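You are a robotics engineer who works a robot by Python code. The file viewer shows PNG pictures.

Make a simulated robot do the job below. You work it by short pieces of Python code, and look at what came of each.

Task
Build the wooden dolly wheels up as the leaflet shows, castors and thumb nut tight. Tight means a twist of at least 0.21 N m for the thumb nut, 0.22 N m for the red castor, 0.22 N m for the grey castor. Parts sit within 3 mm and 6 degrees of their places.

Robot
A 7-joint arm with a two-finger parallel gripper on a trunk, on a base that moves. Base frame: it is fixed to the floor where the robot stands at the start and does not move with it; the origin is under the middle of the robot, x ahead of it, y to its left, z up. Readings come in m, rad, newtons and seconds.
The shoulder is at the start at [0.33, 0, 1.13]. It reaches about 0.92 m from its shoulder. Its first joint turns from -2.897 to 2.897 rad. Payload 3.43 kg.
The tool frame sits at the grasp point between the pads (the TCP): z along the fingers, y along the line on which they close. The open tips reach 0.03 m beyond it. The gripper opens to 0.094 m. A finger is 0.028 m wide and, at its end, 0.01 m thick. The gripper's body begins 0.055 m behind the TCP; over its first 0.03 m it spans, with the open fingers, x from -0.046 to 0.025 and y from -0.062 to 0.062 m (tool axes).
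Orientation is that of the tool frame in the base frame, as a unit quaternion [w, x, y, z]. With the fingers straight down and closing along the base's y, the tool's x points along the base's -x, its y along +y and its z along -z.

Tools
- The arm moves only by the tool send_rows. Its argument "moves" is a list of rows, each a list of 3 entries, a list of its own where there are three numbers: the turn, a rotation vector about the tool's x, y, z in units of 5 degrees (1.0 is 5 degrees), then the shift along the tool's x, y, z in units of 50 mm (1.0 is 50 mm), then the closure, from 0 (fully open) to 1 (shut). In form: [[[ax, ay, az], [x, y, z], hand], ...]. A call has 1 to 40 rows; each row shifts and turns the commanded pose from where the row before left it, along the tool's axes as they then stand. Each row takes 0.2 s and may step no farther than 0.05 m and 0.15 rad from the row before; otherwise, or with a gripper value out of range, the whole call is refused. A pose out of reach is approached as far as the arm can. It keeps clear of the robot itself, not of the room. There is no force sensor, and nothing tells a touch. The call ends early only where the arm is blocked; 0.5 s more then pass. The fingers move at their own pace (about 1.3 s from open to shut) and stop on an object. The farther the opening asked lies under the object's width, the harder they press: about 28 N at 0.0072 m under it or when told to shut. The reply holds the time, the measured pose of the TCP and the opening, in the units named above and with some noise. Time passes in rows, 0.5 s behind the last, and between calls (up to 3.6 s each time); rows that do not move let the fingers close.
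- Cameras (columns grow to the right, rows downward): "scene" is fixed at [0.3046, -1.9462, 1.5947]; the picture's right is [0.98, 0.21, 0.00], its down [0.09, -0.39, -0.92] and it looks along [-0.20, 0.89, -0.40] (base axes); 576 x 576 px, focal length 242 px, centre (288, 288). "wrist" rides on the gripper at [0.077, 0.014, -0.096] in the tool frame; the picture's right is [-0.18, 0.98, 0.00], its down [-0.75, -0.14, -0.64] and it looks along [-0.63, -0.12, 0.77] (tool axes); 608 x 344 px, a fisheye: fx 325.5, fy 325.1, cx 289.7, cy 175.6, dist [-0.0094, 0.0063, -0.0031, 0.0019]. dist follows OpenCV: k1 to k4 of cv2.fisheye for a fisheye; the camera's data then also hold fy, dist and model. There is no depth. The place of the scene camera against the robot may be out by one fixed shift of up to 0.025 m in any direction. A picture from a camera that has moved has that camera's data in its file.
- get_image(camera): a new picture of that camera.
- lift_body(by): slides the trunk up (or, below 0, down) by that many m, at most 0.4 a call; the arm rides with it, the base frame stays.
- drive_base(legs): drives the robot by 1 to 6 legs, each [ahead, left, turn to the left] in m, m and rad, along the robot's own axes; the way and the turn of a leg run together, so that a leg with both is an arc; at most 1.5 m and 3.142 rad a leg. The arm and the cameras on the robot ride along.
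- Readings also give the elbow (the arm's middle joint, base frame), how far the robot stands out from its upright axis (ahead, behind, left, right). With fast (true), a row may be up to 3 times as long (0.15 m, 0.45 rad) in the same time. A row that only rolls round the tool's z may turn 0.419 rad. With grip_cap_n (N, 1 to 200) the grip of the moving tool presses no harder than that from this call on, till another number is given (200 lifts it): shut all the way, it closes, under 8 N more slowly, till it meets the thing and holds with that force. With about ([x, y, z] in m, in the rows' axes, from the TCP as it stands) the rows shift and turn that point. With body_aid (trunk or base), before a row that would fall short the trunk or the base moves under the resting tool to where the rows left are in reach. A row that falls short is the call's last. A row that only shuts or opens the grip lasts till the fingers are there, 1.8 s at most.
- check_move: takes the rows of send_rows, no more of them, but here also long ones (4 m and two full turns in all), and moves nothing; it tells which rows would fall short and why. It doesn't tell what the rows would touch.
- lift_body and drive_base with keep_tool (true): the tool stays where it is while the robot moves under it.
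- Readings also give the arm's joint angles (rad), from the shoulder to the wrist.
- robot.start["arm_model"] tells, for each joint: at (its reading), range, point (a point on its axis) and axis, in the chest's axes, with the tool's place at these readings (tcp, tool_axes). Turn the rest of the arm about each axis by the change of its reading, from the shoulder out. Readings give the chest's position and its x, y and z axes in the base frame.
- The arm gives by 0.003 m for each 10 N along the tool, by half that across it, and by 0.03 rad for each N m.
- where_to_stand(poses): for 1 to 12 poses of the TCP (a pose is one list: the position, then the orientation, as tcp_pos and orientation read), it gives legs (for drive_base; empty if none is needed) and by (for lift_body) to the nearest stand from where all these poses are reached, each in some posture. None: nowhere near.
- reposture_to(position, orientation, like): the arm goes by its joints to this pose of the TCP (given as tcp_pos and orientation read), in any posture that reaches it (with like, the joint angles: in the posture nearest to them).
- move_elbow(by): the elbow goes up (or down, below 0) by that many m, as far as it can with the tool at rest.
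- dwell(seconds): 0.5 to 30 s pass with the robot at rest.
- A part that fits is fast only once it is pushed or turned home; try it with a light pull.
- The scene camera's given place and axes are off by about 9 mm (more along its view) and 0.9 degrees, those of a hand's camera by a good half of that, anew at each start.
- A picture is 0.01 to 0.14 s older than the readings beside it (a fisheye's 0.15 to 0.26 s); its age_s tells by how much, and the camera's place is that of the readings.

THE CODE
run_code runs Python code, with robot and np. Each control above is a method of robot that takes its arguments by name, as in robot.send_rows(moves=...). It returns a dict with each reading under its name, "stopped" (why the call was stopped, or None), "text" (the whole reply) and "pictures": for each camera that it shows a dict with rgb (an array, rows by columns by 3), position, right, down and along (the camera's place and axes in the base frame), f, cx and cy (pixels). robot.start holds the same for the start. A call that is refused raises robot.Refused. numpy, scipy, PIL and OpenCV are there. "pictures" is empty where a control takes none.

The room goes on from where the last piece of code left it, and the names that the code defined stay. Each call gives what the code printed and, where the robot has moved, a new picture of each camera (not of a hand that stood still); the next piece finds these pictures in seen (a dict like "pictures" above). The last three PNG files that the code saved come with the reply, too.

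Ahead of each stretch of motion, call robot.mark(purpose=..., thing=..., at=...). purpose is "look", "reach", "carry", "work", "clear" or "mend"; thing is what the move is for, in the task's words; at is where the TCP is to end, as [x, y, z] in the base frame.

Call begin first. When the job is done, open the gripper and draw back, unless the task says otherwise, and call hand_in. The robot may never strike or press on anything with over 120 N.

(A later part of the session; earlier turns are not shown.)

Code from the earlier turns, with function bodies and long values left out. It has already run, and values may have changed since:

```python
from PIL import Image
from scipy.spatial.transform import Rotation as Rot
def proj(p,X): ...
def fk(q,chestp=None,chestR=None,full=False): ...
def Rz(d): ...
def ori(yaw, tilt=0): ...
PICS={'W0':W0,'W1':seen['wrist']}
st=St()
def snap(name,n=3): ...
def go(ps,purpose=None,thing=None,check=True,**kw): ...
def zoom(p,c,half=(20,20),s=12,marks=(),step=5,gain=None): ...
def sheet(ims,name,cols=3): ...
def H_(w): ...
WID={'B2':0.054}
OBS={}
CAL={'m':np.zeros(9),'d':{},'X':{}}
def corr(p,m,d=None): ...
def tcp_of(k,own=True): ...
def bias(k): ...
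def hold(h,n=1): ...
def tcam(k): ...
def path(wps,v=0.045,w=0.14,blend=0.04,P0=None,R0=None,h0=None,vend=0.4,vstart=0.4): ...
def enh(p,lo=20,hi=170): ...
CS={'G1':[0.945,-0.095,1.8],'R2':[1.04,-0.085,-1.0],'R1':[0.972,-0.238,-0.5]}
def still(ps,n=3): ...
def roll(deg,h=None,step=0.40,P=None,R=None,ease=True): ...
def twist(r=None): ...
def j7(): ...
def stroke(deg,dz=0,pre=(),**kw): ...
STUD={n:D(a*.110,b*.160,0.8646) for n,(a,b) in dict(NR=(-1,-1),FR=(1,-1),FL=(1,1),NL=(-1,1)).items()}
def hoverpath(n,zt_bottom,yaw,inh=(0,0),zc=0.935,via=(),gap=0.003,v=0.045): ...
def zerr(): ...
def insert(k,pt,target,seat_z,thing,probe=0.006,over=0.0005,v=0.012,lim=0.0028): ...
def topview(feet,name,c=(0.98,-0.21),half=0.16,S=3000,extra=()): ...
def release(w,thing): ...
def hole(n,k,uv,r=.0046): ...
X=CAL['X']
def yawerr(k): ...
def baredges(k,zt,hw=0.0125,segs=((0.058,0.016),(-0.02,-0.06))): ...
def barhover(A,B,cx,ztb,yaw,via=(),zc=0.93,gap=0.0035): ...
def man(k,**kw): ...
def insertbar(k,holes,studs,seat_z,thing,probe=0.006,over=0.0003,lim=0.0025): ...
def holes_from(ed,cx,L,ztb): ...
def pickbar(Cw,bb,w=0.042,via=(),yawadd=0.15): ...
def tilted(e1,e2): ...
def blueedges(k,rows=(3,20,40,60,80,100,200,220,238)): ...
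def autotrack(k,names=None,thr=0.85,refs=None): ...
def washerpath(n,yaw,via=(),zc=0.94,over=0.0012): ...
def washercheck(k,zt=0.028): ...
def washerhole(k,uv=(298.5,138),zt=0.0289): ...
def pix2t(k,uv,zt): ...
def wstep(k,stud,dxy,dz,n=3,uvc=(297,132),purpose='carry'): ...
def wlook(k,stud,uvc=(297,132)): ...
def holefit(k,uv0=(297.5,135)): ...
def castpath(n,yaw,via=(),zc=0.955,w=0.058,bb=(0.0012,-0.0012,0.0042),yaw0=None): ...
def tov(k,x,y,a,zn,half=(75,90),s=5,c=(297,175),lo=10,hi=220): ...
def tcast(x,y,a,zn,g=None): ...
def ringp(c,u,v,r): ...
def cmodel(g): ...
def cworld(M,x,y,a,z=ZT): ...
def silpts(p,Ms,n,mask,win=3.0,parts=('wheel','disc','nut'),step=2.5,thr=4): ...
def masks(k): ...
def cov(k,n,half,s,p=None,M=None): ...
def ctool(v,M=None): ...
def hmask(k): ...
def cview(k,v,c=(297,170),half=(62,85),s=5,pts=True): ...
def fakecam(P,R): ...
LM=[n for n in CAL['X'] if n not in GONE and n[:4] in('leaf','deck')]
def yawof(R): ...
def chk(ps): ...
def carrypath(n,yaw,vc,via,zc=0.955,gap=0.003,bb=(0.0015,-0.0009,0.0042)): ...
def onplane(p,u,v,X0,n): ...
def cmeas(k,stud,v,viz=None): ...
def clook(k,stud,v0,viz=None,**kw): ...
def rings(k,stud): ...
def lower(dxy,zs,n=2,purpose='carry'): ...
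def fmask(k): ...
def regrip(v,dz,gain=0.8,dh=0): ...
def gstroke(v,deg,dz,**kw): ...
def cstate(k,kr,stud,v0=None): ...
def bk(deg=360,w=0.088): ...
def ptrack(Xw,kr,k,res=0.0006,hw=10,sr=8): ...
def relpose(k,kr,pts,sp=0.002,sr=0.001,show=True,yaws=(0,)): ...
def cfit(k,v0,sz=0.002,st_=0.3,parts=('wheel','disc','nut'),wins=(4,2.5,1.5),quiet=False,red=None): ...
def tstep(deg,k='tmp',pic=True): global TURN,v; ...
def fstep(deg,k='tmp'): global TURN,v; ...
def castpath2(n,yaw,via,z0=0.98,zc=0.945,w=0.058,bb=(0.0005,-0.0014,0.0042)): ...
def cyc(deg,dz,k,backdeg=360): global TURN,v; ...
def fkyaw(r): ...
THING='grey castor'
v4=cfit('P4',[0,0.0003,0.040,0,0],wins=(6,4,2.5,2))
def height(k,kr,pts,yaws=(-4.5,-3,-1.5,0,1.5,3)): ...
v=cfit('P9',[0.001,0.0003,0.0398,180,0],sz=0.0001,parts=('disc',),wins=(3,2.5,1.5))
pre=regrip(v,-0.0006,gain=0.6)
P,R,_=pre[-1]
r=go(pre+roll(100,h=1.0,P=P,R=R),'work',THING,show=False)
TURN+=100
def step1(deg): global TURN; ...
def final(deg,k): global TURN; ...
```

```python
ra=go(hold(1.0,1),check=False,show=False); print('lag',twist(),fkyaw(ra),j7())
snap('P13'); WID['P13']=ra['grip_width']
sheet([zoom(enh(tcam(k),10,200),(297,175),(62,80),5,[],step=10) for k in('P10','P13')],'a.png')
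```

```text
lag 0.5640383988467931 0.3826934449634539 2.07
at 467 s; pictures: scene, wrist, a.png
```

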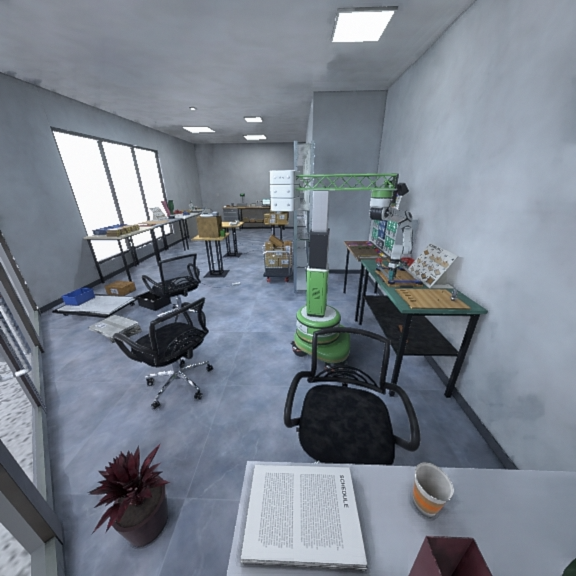

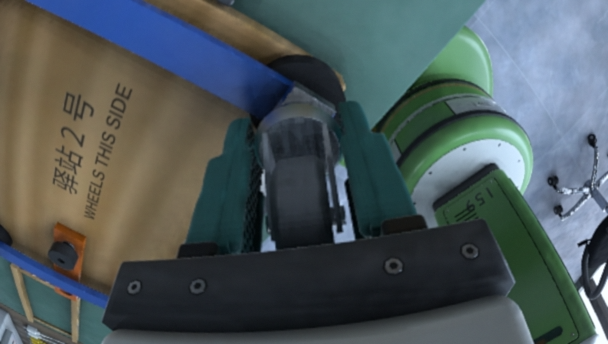

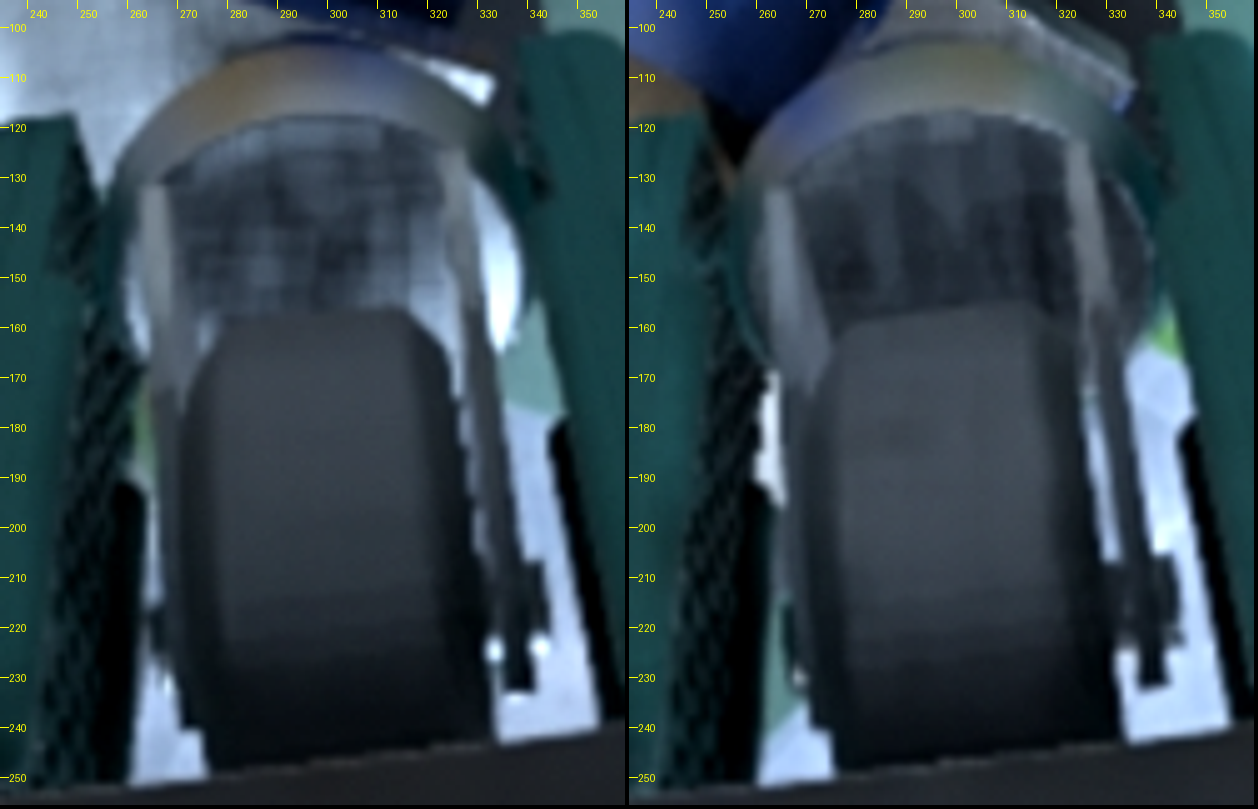

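```python
rb=release(0.058,THING); print('loaded',twist(ra),fkyaw(ra),'free',twist(rb),fkyaw(rb))
yaw=np.degrees(CS['G2'][2])-180
ps=castpath2('G2',yaw,[],z0=0.98,zc=0.945,bb=(-0.0003,-0.0018,0.0042))
for p in ps[:7]: print(p[0].round(3),round(yawof(p[1])))
r=go(ps,'reach','grey castor')
snap('Q0'); WID['Q0']=st.last['grip_width']
v=cfit('Q0',[0,0,0.04,0,0],wins=(6,4,3,2))
sheet([cview('Q0',v,s=5)],'a.png')
```

```text
loaded 0.5640383988467931 0.3826934449634539 free -0.16046358591838847 -0.25628189488507014
[ 0.688 -0.015  0.905] 144
[ 0.688 -0.015  0.94 ] 144
[ 0.697 -0.02   0.978] 147
[ 0.724 -0.034  0.977] 154
[ 0.751 -0.049  0.974] 162
[ 0.778 -0.064  0.972] 170
[ 0.805 -0.078  0.969] 177
t 473.4 tcp [1.0616, -0.2235, 0.8488] err mm [-2.9 -2.2  3.9] deg [ 0.16 -0.03  0.01] grip 0.058 q [-0.199, 0.951, 1.339, 0.82, -0.96, -1.309, 1.272] elbow [0.8308, -0.0121, 1.1614] chest [0.5207, -0.0366, 1.3694]
Q0 castor mm [ 1.67  0.85 40.61] head/tilt [ 1.32 -0.01] sd [0.11 0.05 0.11] [0.18 0.13] n {'wheel': 112, 'disc': 27} med 0.19
at 473 s; pictures: scene, wrist, a.png
```

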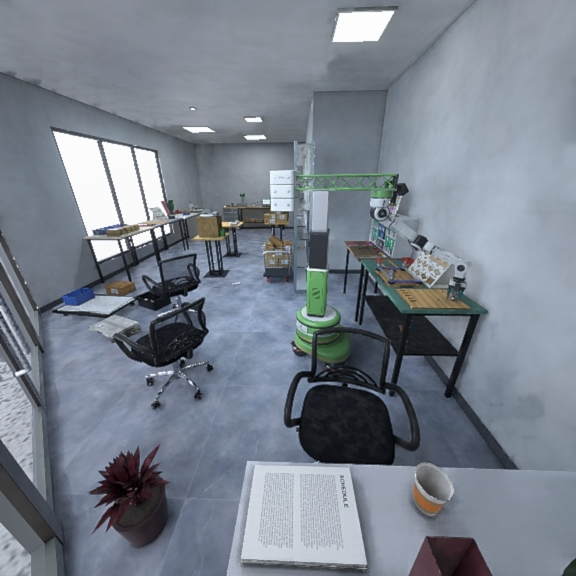

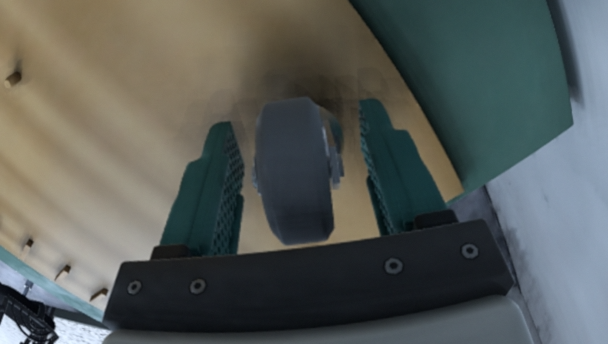

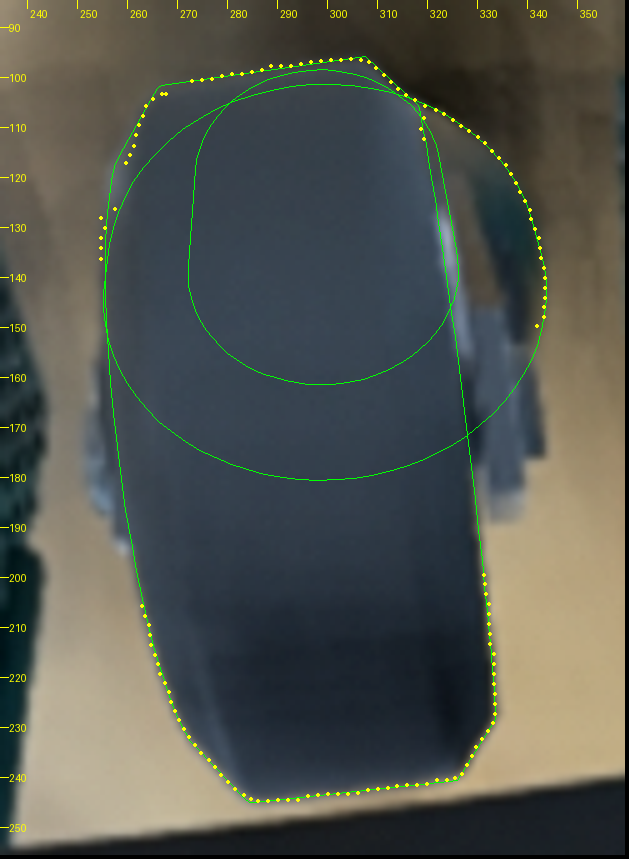

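```python
P=st.P+st.R@np.array([0.75*(v[0]+0.0002),0.8*(v[1]-0.00035),0]); R=st.R@Rz(v[3])
r=go([(P,R,H_(0.052))]+[(P,R,1.0)]*3,'reach',THING,check=False)
snap('Q1'); WID['Q1']=st.last['grip_width']
v=cfit('Q1',[0,0.0003,v[2],0,0],wins=(3,2.5,2)); vc=v.copy()
for lim in (-200,-215,-230,-245):
    T=STUD['FR']+[0,0,0.033]
    pz=[(st.P+[0,0,0.11],st.R,1),(T+[0,0,0.05],ori(11),1),(T,ori(11),1)]+[(T,ori(11+(lim-11)*i/8),1) for i in range(1,9)]+[(T,ori(lim+30*i),1) for i in range(1,13)]
    print(lim,chk(pz)[:130])
```

```text
t 474.7 tcp [1.0635, -0.2215, 0.8506] err mm [-1.8 -1.4  5.7] deg [ 0.09  0.07 -0.23] grip 0.0389 q [-0.201, 0.953, 1.339, 0.817, -0.962, -1.309, 1.302] elbow [0.8283, -0.0107, 1.1614] chest [0.5206, -0.0366, 1.3694]
Q1 castor mm [ 0.1   0.35 41.03] head/tilt [-0.1  -0.05] sd [0.13 0.05 0.18] [0.18 0.14] n {'wheel': 71, 'disc': 13} med 0.2
-200 every row is in reach
-215 every row is in reach
-230 would fall short: row 11 (row 11: joint 3, 7 at its end (1 is at the shoulder); short by 0.0 m and 0.07 rad; another posture of th
-245 would fall short: row 11, 12 (row 11: the arm would meet the robot's body; short by 0.0 m and 0.384 rad; another posture of the ar
at 475 s; pictures: scene, wrist
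```

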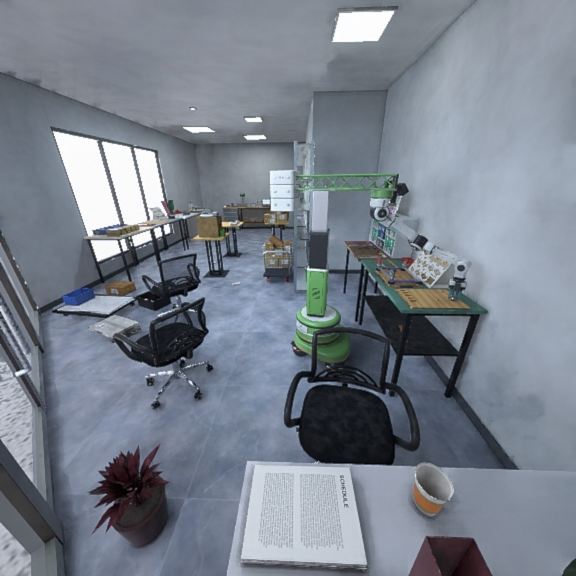

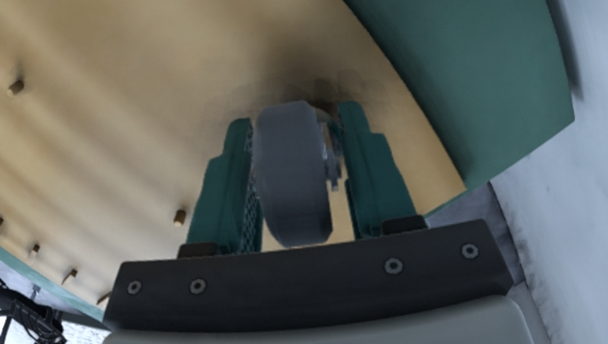

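```python
ps=carrypath('FR',35,vc,[],zc=0.935,bb=(0.0006,-0.0011,0.0043))
r=go(ps,'carry',THING)
snap('Q2'); WID['Q2']=st.last['grip_width']; v=cfit('Q2',vc,sz=0.0003,wins=(2.5,2,1.5))
s,nb=cmeas('Q2','FR',v)
tp=tcam('Q2')
sheet([zoom(enh(tp,10,200),(297,90),(60,50),7,[]),zoom(enh(tp,10,200),(297,90),(60,50),7,rings('Q2','FR')[:1])],'a.png')
```

```text
t 480.2 tcp [0.9035, 0.0265, 0.9091] err mm [-0.5 -1.3  4.8] deg [-0.29 -0.21 -0.56] grip 0.0389 q [-1.339, 0.691, 1.564, 1.799, -0.709, -1.747, -0.972] elbow [0.6128, 0.1835, 1.0829] chest [0.5204, -0.0391, 1.3691]
Q2 castor mm [-0.16  0.36 41.04] head/tilt [-0.72 -0.32] sd [0.15 0.05 0.12] [0.18 0.22] n {'wheel': 63, 'disc': 14} med 0.22
Q2 pts 13 med 0.04 edge pts 0 med - d [ 0.42 -1.26 -0.11] [ 0.01 -0.    0.01] sd [0.44 0.29 0.62] bias [ 0.91 -1.44  5.01]
stud in tool [ 0.18  0.94 44.74] stud - socket mouth [0.46 0.58 3.7 ] socket z 0.8683
at 480 s; pictures: scene, wrist, a.png
```

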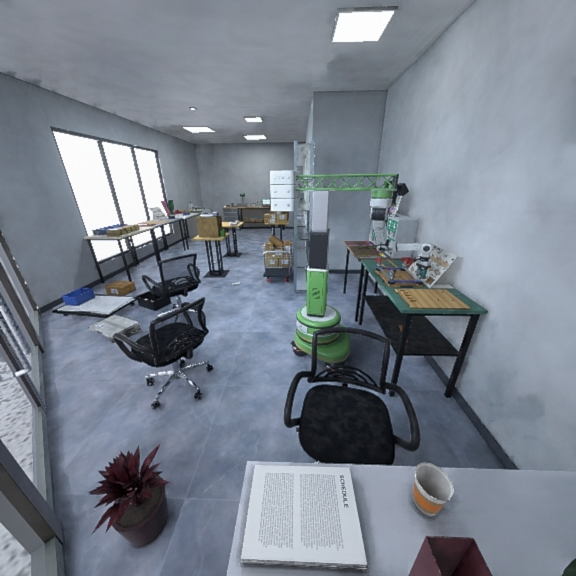

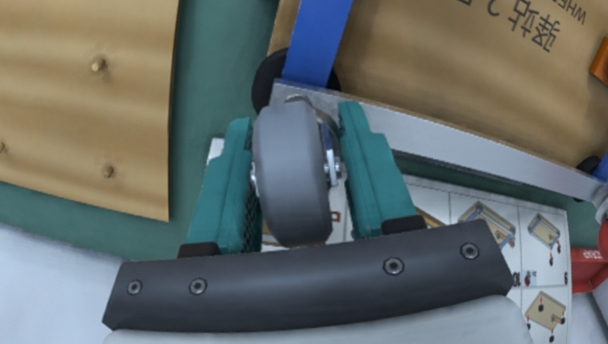

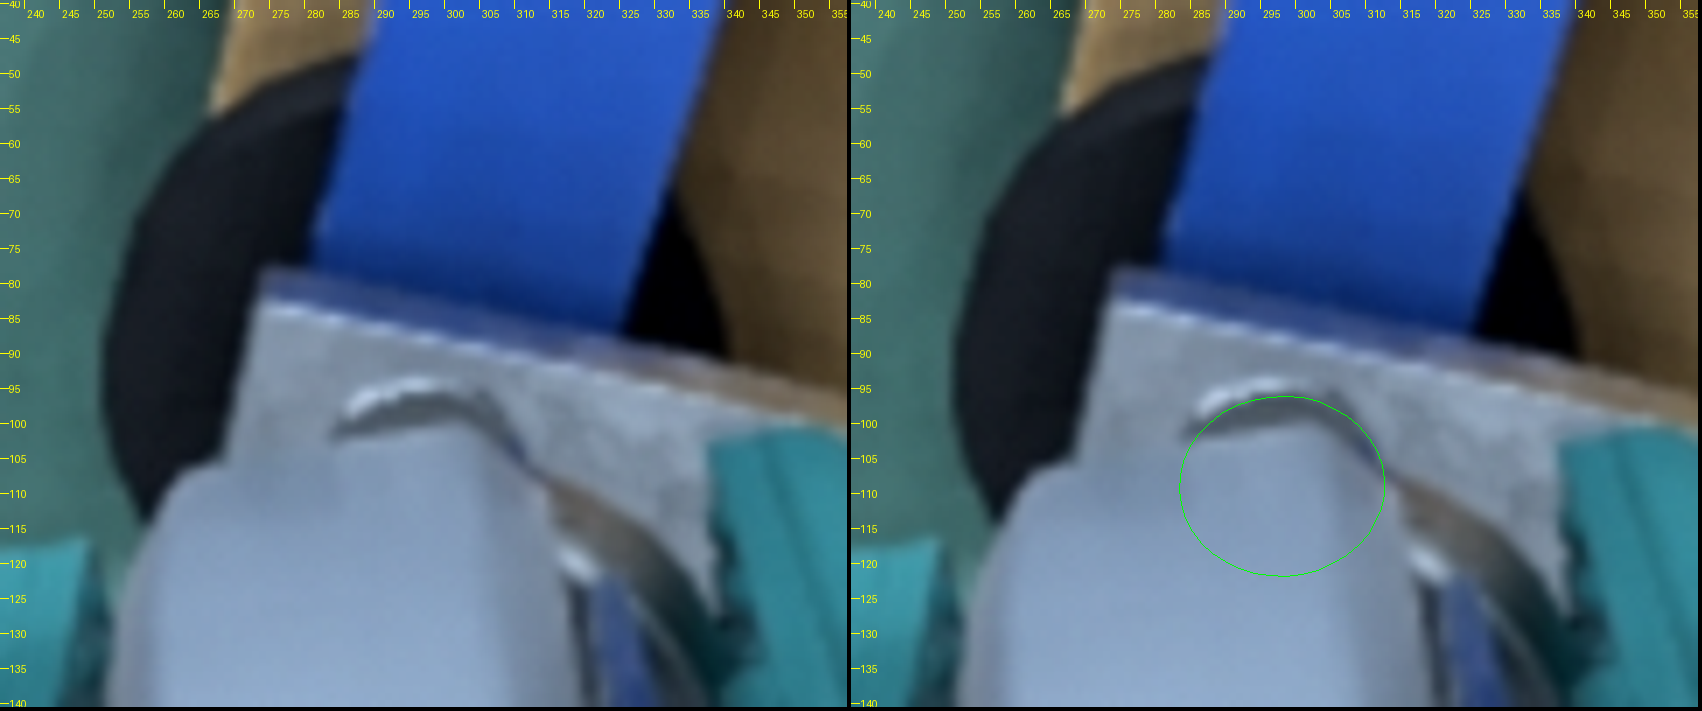

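```python
e0=bias('Q2')[2]
lower((0.0005,0.0003),[0.001,0.0028,0.005,0.0075],n=0)
print('load',(zerr()-e0)*1e3)
if zerr()-e0<0.002: lower((0,0),[0.0018,0.003,0.0037],n=3)
snap('Q3'); WID['Q3']=st.last['grip_width']; v=cfit('Q3',v,sz=0.0003,wins=(2.5,2,1.5)); s,nb=cmeas('Q3','FR',v)
```

```text
t 481.3 tcp [0.9026, 0.0288, 0.901] err mm [-0.8  1.   4.2] deg [-0.33 -0.1  -0.56] grip 0.0389 q [-1.349, 0.684, 1.576, 1.787, -0.698, -1.731, -0.963] elbow [0.6109, 0.1853, 1.0781] chest [0.5205, -0.0392, 1.3691]
load -0.8423716506680279
t 482.6 tcp [0.9027, 0.0268, 0.8988] err mm [-0.7 -1.   5.7] deg [-0.29 -0.21 -0.56] grip 0.0389 q [-1.353, 0.681, 1.581, 1.784, -0.693, -1.724, -0.962] elbow [0.6074, 0.1814, 1.0789] chest [0.5205, -0.0392, 1.3691]
Q3 castor mm [-0.21  0.2  41.03] head/tilt [-0.59 -0.35] sd [0.11 0.05 0.12] [0.19 0.13] n {'wheel': 64, 'disc': 14} med 0.26
Q3 pts 14 med 0.03 edge pts 0 med - d [ 0.44 -1.72 -0.21] [ 0.03 -0.02  0.02] sd [0.43 0.29 0.6 ] bias [ 0.87 -1.24  5.83]
stud in tool [-0.24  0.48 34.36] stud - socket mouth [ 0.1   0.29 -6.67] socket z 0.8579
at 483 s; pictures: scene, wrist
```

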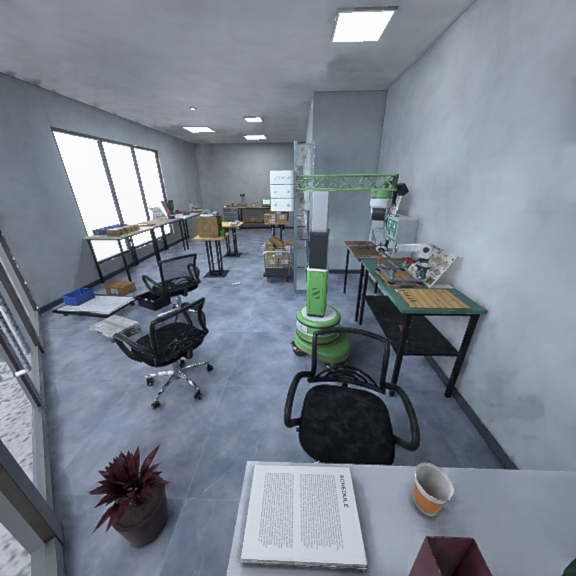

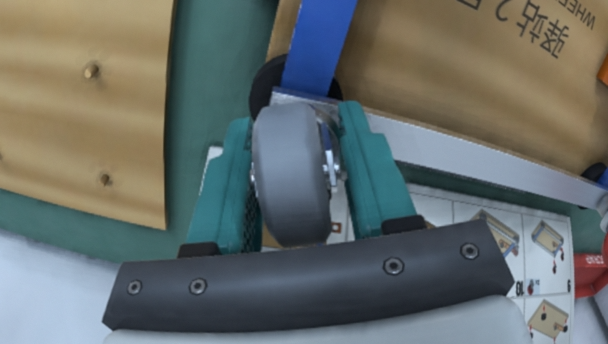

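```python
q=np.array(st.last['joint angles']); ch=np.array(st.last['chest position']); cRm=np.array(st.last['chest axes']).T
P,Rr,pts=fk(q,ch,cRm,full=True); print(pts.round(3), st.last['elbow'])
tops={n:np.r_[STUD[n][:2],0.934] for n in('NR','NL','FL')}
def segd(a,b,c): t=np.clip((c-a)@(b-a)/((b-a)@(b-a)),0,1); return np.linalg.norm(a+t*(b-a)-c)
from scipy.optimize import least_squares
qq=q.copy()
for j7t in np.arange(-0.96,0.3,0.1):
    f=lambda x:np.r_[(fk(x,ch,cRm)[0]-P)*10,Rot.from_matrix(fk(x,ch,cRm)[1]@Rr.T).as_rotvec()*2,x[6]-j7t]
    s=least_squares(f,qq); qq=s.x; pt=fk(qq,ch,cRm,full=True)[2]
    print('j7 at yaw160',round(qq[6]-np.radians(125),2),'res',round(s.cost,5),'q',qq.round(2),'elbow',pt[3].round(3),'wrist',pt[5].round(3),{n:round(min(segd(pt[3],pt[4],c),segd(pt[4],pt[5],c)),3) for n,c in tops.items()})
for k in ('K2','K6','M4','P4','P6'): print(k,PICS[k]['read']['elbow'],PICS[k]['read']['joint angles'])
```

```text
[[ 0.52  -0.039  1.469]
 [ 0.52  -0.039  1.369]
 [ 0.535  0.029  1.283]
 [ 0.607  0.181  1.081]
 [ 0.717  0.165  1.069]
 [ 0.901  0.026  1.105]
 [ 0.901  0.026  1.035]] [0.6074, 0.1814, 1.0789]
j7 at yaw160 -3.14 res 0.0 q [-1.35  0.68  1.58  1.78 -0.69 -1.73 -0.96] elbow [0.607 0.18  1.08 ] wrist [0.901 0.026 1.105] {'NR': np.float64(0.217), 'NL': np.float64(0.189), 'FL': np.float64(0.255)}
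j7 at yaw160 -3.04 res 0.0 q [-1.38  0.57  1.5   1.8  -0.59 -1.8  -0.86] elbow [0.596 0.152 1.058] wrist [0.901 0.026 1.105] {'NR': np.float64(0.196), 'NL': np.float64(0.193), 'FL': np.float64(0.267)}
j7 at yaw160 -2.94 res 0.0 q [-1.39  0.47  1.41  1.82 -0.49 -1.86 -0.76] elbow [0.588 0.124 1.041] wrist [0.901 0.026 1.105] {'NR': np.float64(0.174), 'NL': np.float64(0.205), 'FL': np.float64(0.281)}
j7 at yaw160 -2.84 res 0.0 q [-1.38  0.37  1.32  1.84 -0.39 -1.91 -0.66] elbow [0.583 0.095 1.027] wrist [0.901 0.026 1.105] {'NR': np.float64(0.151), 'NL': np.float64(0.221), 'FL': np.float64(0.296)}
j7 at yaw160 -2.74 res 0.0 q [-1.35  0.28  1.21  1.86 -0.29 -1.94 -0.56] elbow [0.58  0.067 1.017] wrist [0.901 0.026 1.105] {'NR': np.float64(0.13), 'NL': np.float64(0.24), 'FL': np.float64(0.31)}
j7 at yaw160 -2.64 res 0.0 q [-1.26  0.2   1.05  1.88 -0.19 -1.97 -0.46] elbow [0.579 0.038 1.009] wrist [0.901 0.026 1.105] {'NR': np.float64(0.11), 'NL': np.float64(0.259), 'FL': np.float64(0.323)}
j7 at yaw160 -2.54 res 0.0 q [-1.02  0.12  0.74  1.9  -0.1  -1.99 -0.36] elbow [0.58  0.01  1.005] wrist [0.901 0.026 1.105] {'NR': np.float64(0.094), 'NL': np.float64(0.277), 'FL': np.float64(0.335)}
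j7 at yaw160 -2.44 res 0.0 q [-0.28  0.08 -0.06  1.92 -0.   -1.99 -0.26] elbow [ 0.583 -0.019  1.002] wrist [0.901 0.026 1.105] {'NR': np.float64(0.083), 'NL': np.float64(0.297), 'FL': np.float64(0.345)}
j7 at yaw160 -2.34 res 0.0 q [ 0.61  0.11 -1.01  1.94  0.09 -1.99 -0.16] elbow [ 0.587 -0.047  1.003] wrist [0.901 0.027 1.105] {'NR': np.float64(0.078), 'NL': np.float64(0.318), 'FL': np.float64(0.353)}
j7 at yaw160 -2.24 res 0.0 q [ 0.93  0.18 -1.39  1.96  0.19 -1.98 -0.06] elbow [ 0.594 -0.076  1.006] wrist [0.901 0.027 1.105] {'NR': np.float64(0.081), 'NL': np.float64(0.339), 'FL': np.float64(0.359)}
j7 at yaw160 -2.14 res 0.0 q [ 1.04  0.27 -1.57  1.98  0.28 -1.96  0.04] elbow [ 0.602 -0.104  1.011] wrist [0.901 0.027 1.105] {'NR': np.float64(0.09), 'NL': np.float64(0.361), 'FL': np.float64(0.362)}
j7 at yaw160 -2.04 res 0.0 q [ 1.08  0.36 -1.67  2.    0.37 -1.93  0.14] elbow [ 0.613 -0.132  1.02 ] wrist [0.901 0.027 1.105] {'NR': np.float64(0.106), 'NL': np.float64(0.382), 'FL': np.float64(0.362)}
j7 at yaw160 -1.94 res 0.0 q [ 1.09  0.45 -1.75  2.01  0.46 -1.89  0.24] elbow [ 0.626 -0.16   1.033] wrist [0.901 0.027 1.105] {'NR': np.float64(0.127), 'NL': np.float64(0.399), 'FL': np.float64(0.362)}
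K2 [0.5333, 0.219, 1.098] [-1.656, 0.714, 1.161, 1.407, -0.651, -1.705, -2.801]
K6 [0.5324, 0.2094, 1.093] [-1.646, 0.682, 1.131, 1.384, -0.616, -1.686, -2.997]
M4 [0.367, 0.0918, 1.0541] [-2.623, 0.567, 1.641, 1.897, -0.59, -1.806, -2.726]
P4 [0.3886, 0.1287, 1.0674] [-2.368, 0.686, 2.443, 2.37, -0.431, -1.787, -2.649]
P6 [0.387, 0.1305, 1.0643] [-2.351, 0.686, 2.435, 2.361, -0.436, -1.78, -2.66]
at 483 s; pictures: none, as the robot has not moved
```

```python
TURN=0
r=stroke(245,dz=-0.0006); TURN+=245; print(r['elbow'])
cyc(360,-0.001,'Q4'); print(PICS['Q4']['read']['elbow'],st.last['elbow'])
v4=cfit('Q4',[0,0.0003,0.040,0,0],wins=(6,4,2.5,2)); sheet([cview('Q4',v4,s=5)],'a.png')
```

```text
stroke 245 t 485.6 z 0.8983 err [ 0.4 -1.5  5.8] lag deg -0.38 grip 0.0389 j7 2.841 None
[0.7334, 0.25, 1.2739]
back 360 t 490.4 err [-1.6 -1.   4.6] lag -0.27 grip 0.0874 j7 -2.512 None
Q4 castor mm [ 1.97 -0.27 40.47] head/tilt [-6.53 -0.27] sd [0.1  0.04 0.12] [0.14 0.16] n {'wheel': 133, 'disc': 38, 'nut': 3} med 0.2
Traceback (most recent call last):
  File "code200", line 3, in <module>
    cyc(360,-0.001,'Q4'); print(PICS['Q4']['read']['elbow'],st.last['elbow'])
    ~~~^^^^^^^^^^^^^^^^^
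  File "code180", line 5, in cyc
    assert abs(v[0])<0.0028 and abs(v[1])<0.0028 and abs(v[3])<6 and abs(v[2]-0.040)<0.004
           ^^^^^^^^^^^^^^^^^^^^^^^^^^^^^^^^^^^^^^^^^^^^^^^^^^^^^^^^^^^^^^^^^^^^^^^^^^^^^^^
AssertionError
at 490 s; pictures: scene, wrist
```

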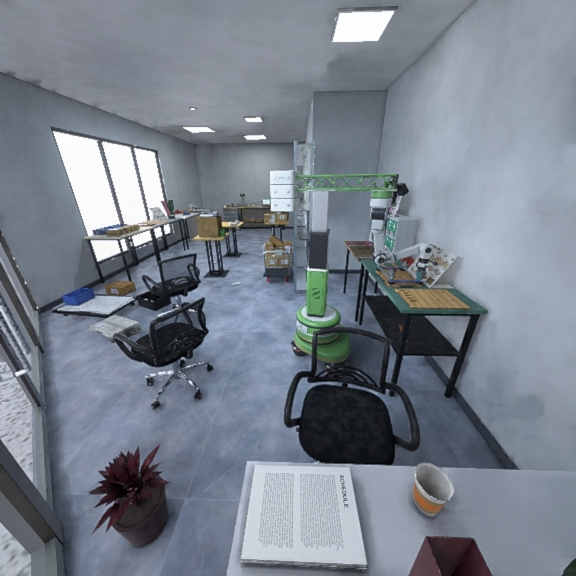

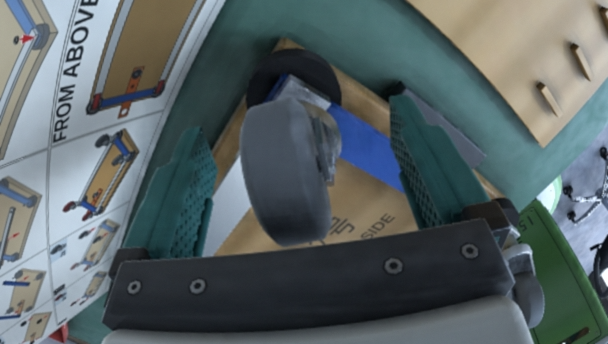

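```python
print(st.last['elbow'],st.last['joint angles'],PICS['Q4']['age_s'])
q=np.array(st.last['joint angles']); pt=fk(q,np.array(st.last['chest position']),cRm,full=True)[2]; print({n:round(min(segd(pt[3],pt[4],c),segd(pt[4],pt[5],c)),3) for n,c in tops.items()})
best=None
for y in (-8,-6,-4,-2,0):
    CAL['d']['Q4']=np.r_[0,0,0,0,0,np.radians(y)]
    for n in OBS: OBS[n].pop('Q4',None)
    got=autotrack('Q4',['leaf'],thr=0.8); print(y,len(got))
for n in OBS: OBS[n].pop('Q4',None)
sc=robot.get_image(camera='scene')['pictures']['scene']['rgb']; Image.fromarray(sc[190:330,340:490]).resize((1200,1120),Image.BICUBIC).save('a.png')
```

```text
[0.5801, 0.0505, 1.0101] [-1.309, 0.23, 1.129, 1.869, -0.227, -1.96, -2.512] 0.23
{'NR': np.float64(0.118), 'NL': np.float64(0.25), 'FL': np.float64(0.316)}
-8 9
-6 27
-4 6
-2 0
0 1
at 490 s; pictures: a.png
```

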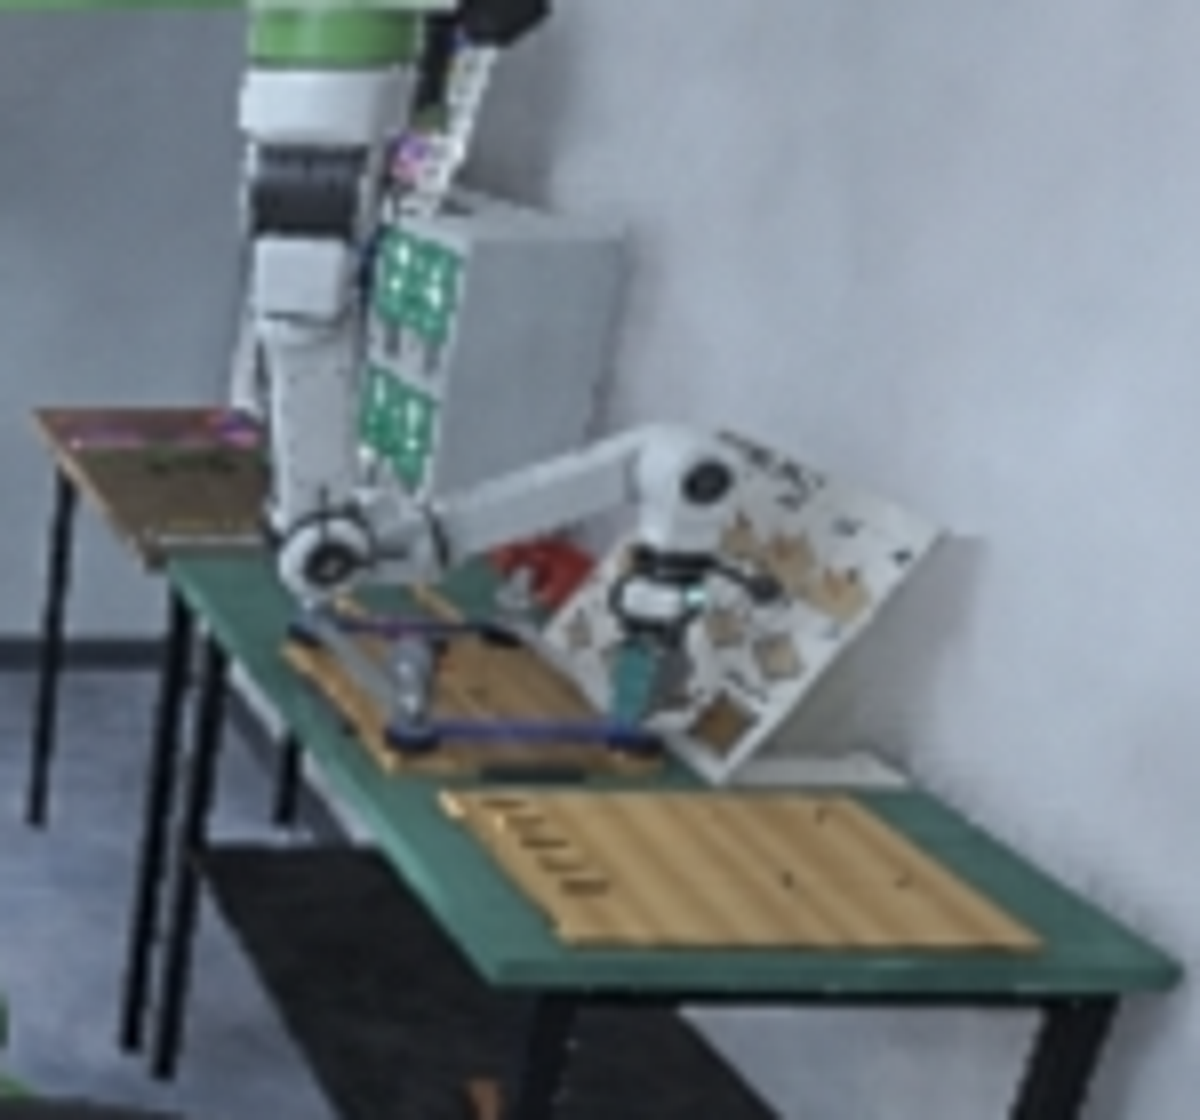

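```python
def grip_turn(deg,dz,gain=0.5):
    global TURN
    pre=regrip(v,dz,gain=gain); P,R,_=pre[-1]; ps=pre+roll(deg,h=1.0,P=P,R=R)
    r=go(ps,'work',THING,show=False); TURN+=deg
    print('TURN',TURN,'t',r['clock'],'z',r['tcp_pos'][2],'err',((np.array(r['tcp_pos'])-st.P)*1e3).round(1),'lag deg',round(twist(),2),'grip',r['grip_width'],'j7',j7(),r['stopped'])
def cyc(deg,dz,k,backdeg=360):
    global v
    bk(backdeg); snap(k); WID[k]=st.last['grip_width']; v=cfit(k,[0,0.0003,0.040,-2,0],wins=(8,5,3,2),red=False); print('   elbow',st.last['elbow'])
    assert abs(v[0])<0.0028 and abs(v[1])<0.0028 and -9<v[3]<5 and abs(v[2]-0.040)<0.004
    grip_turn(deg,dz)
grip_turn(360,-0.0011)
cyc(360,-0.0012,'Q6')
leafpts=[X[n] for n in LM]
for k in ('Q4','Q6'):
    best=max((-7,-5.5,-4,-2.5,-1,0.5),key=lambda y:(CAL['d'].__setitem__(k,np.r_[0,0,0,0,0,np.radians(y)]),[OBS[n].pop(k,None) for n in OBS],len(autotrack(k,['leaf'],thr=0.8)))[2])
    CAL['d'][k]=np.r_[0,0,0,0,0,np.radians(best)]; [OBS[n].pop(k,None) for n in OBS]; got=autotrack(k,['leaf','deck'],thr=0.82)
    Xs=np.array([X[n] for n in got]); uv=np.array([OBS[n][k] for n in got]); [OBS[n].pop(k,None) for n in OBS]
    s=least_squares(lambda d:np.r_[((proj(corr(PICS[k],CAL['m'],d),Xs)-uv)/0.3).ravel(),d/np.r_[[.002]*3,.002,.002,.2]],CAL['d'][k],x_scale=[.001]*6,loss='soft_l1'); CAL['d'][k]=s.x
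    vv=cfit(k,[0,0.0003,0.040,-2,0],wins=(8,5,3,2),quiet=True); print(k,len(got),np.degrees(s.x[3:]).round(2),'head',vv[3].round(1),'socket z',round(tcp_of(k)[0][2]-vv[2],4))
```

```text
TURN 605 t 495.5 z 0.8958 err [-2.5 -0.9  4.4] lag deg -0.49 grip 0.0389 j7 2.845 None
back 360 t 500.4 err [-2.5 -0.7  4.7] lag -0.16 grip 0.0871 j7 -2.529 None
Q6 castor mm [ 0.07  0.42 41.16] head/tilt [-3.72 -0.21] sd [0.12 0.04 0.15] [0.16 0.17] n {'wheel': 108, 'disc': 35, 'nut': 2} med 0.29
   elbow [0.5796, 0.0535, 1.0154]
TURN 965 t 505.8 z 0.8958 err [-0.6 -0.5  5.6] lag deg -0.6 grip 0.0393 j7 2.84 None
Q4 20 [-0.08  0.02 -6.36] head -6.6 socket z 0.8573
Q6 21 [-0.    0.08 -3.63] head -3.7 socket z 0.8557
at 506 s; pictures: scene, wrist
```

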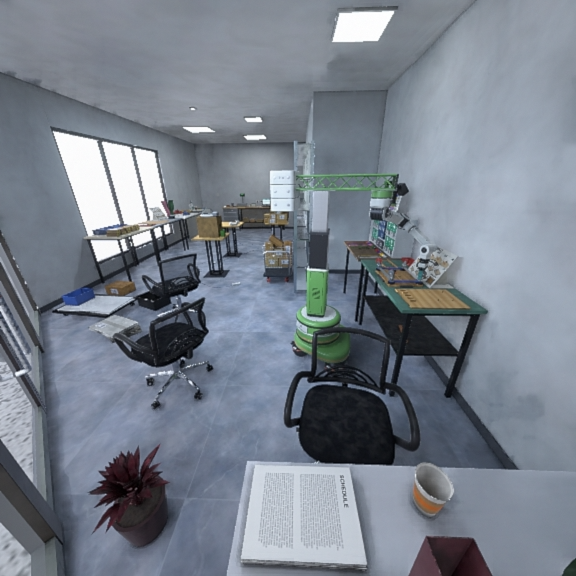

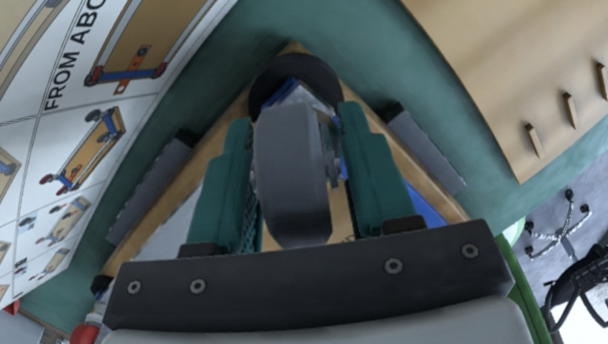

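```python
cyc(360,-0.0012,'Q8')
bk(180); snap('Q9'); WID['Q9']=st.last['grip_width']
v=cfit('Q9',[0.0,0.0003,0.0402,180,0],sz=0.0001,parts=('disc',),wins=(6,4,2.5,1.5)); sheet([cview('Q9',v,s=5)],'a.png')
```

```text
back 360 t 510.9 err [-0.9 -0.2  5.8] lag -0.49 grip 0.0873 j7 -2.531 None
Q8 castor mm [ 0.77  0.46 40.03] head/tilt [ 0.39 -0.04] sd [0.12 0.05 0.15] [0.19 0.14] n {'wheel': 91, 'disc': 27} med 0.28
   elbow [0.5798, 0.0569, 1.0133]
TURN 1325 t 516.9 z 0.894 err [-0.9 -0.8  5. ] lag deg -0.49 grip 0.0388 j7 2.838 None
back 180 t 520.4 err [-1.1  0.2  4.3] lag -0.16 grip 0.0879 j7 -0.044 None
Q9 castor mm [ 1.48  0.89 40.18] head/tilt [178.61   0.02] sd [0.07 0.06 0.06] [4.27 0.15] n {'disc': 80} med 0.39
at 520 s; pictures: scene, wrist, a.png
```

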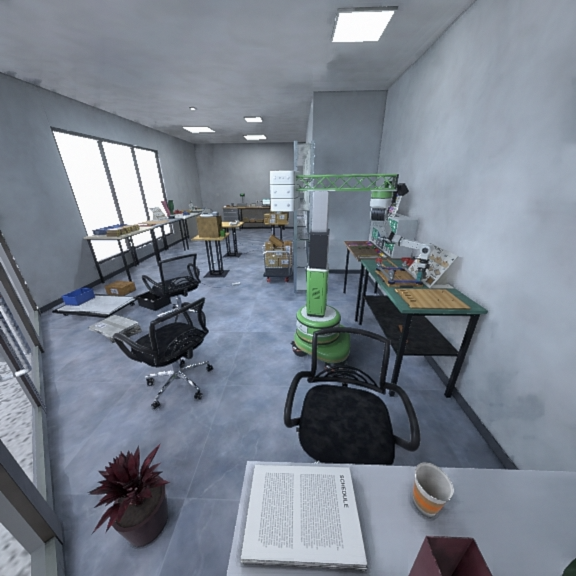

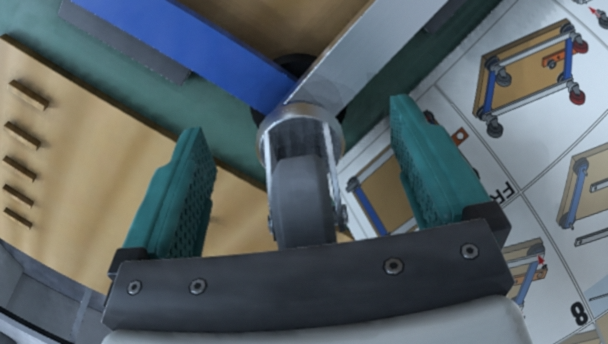

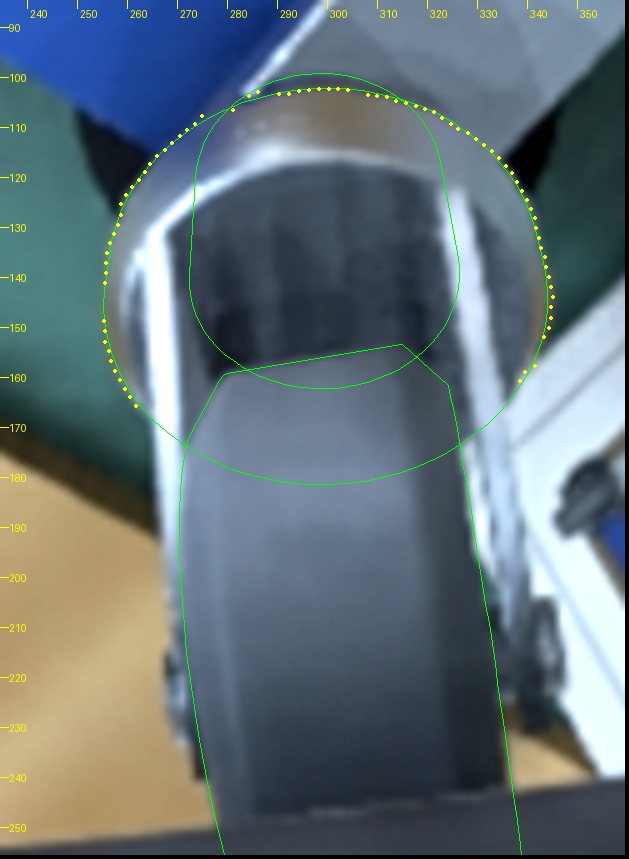

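```python
grip_turn(135,-0.0006,gain=0.6)
snap('Q10'); WID['Q10']=st.last['grip_width']
if twist()<0.8:
    n=3; ps=still([(st.P.copy(),st.R@Rz(28*t),1.0) for t in (0.4,0.75,1.0)],2)
    ra=go(ps,'work',THING,check=False,show=False); TURN+=28
    snap('Q11'); WID['Q11']=ra['grip_width']; print('TURN',TURN,'lag',round(twist(),2),'joints',round(fkyaw(ra),2),'grip',ra['grip_width'],'j7',j7(),ra['stopped'])
    sheet([zoom(enh(tcam(k),10,200),(297,175),(62,80),5,[],step=10) for k in('Q10','Q11')],'a.png')
```

```text
TURN 1460 t 523.8 z 0.8941 err [-0.4 -0.2  5.7] lag deg -0.05 grip 0.0394 j7 2.087 None
TURN 1488 lag 0.37 joints 0.36 grip 0.0388 j7 2.545 None
at 525 s; pictures: scene, wrist, a.png
```

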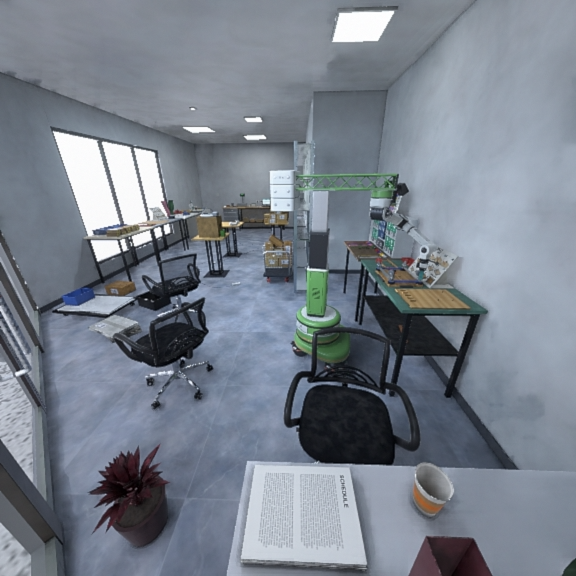

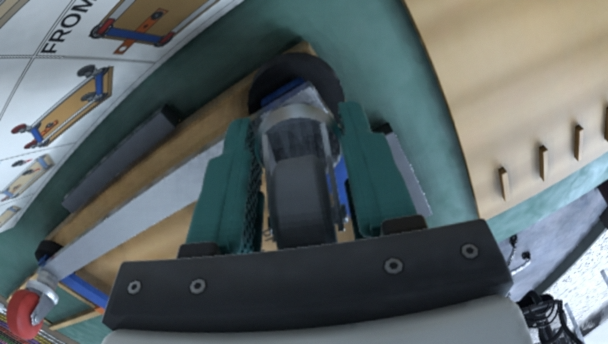

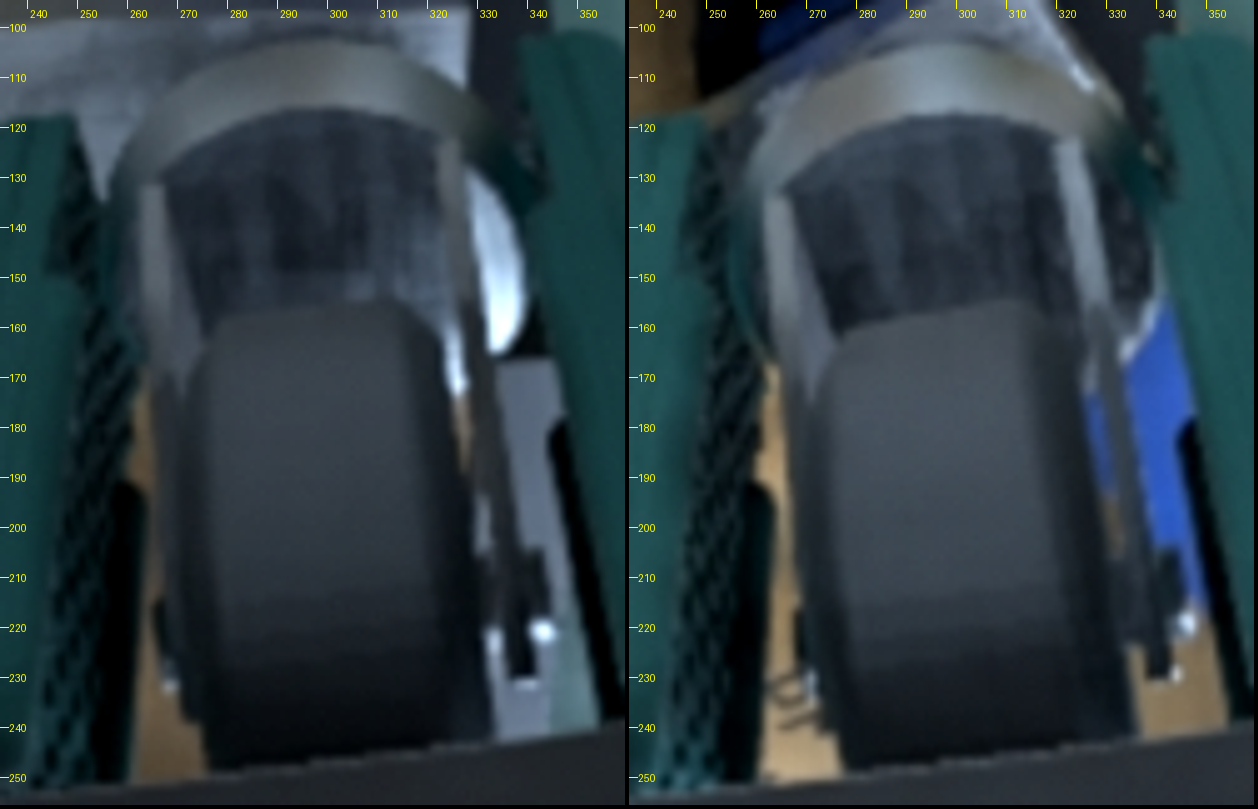

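```python
rb=release(0.07,THING); print('loaded',twist(ra),fkyaw(ra),'free',twist(rb),fkyaw(rb))
assert twist(ra)-twist(rb)>0.5 and fkyaw(ra)-fkyaw(rb)>0.45
ps=still(path([(st.P+[0,0,0.10],None,0.0),(st.P+[0.0,0.03,0.26],None,0.0)],blend=0.04),2)
r=go(ps,'clear','grey castor')
snap('Z0',5); WID['Z0']=r['grip_width']
Image.fromarray(PICS['Z0']['rgb']).resize((1824,1032),Image.BICUBIC).save('a.png')
```

```text
loaded 0.37023053413459606 0.35884752383810187 free -0.325927037549618 -0.39442937479968426
t 528.5 tcp [0.9027, 0.0575, 1.1528] err mm [-1.6 -0.4  4.4] deg [-0.13 -0.1  -0.33] grip 0.0941 q [-1.23, 1.415, 1.48, 1.977, -1.464, -1.712, 2.644] elbow [0.6753, 0.2952, 1.3145] chest [0.5208, -0.0377, 1.3688]
at 529 s; pictures: scene, wrist, a.png
```

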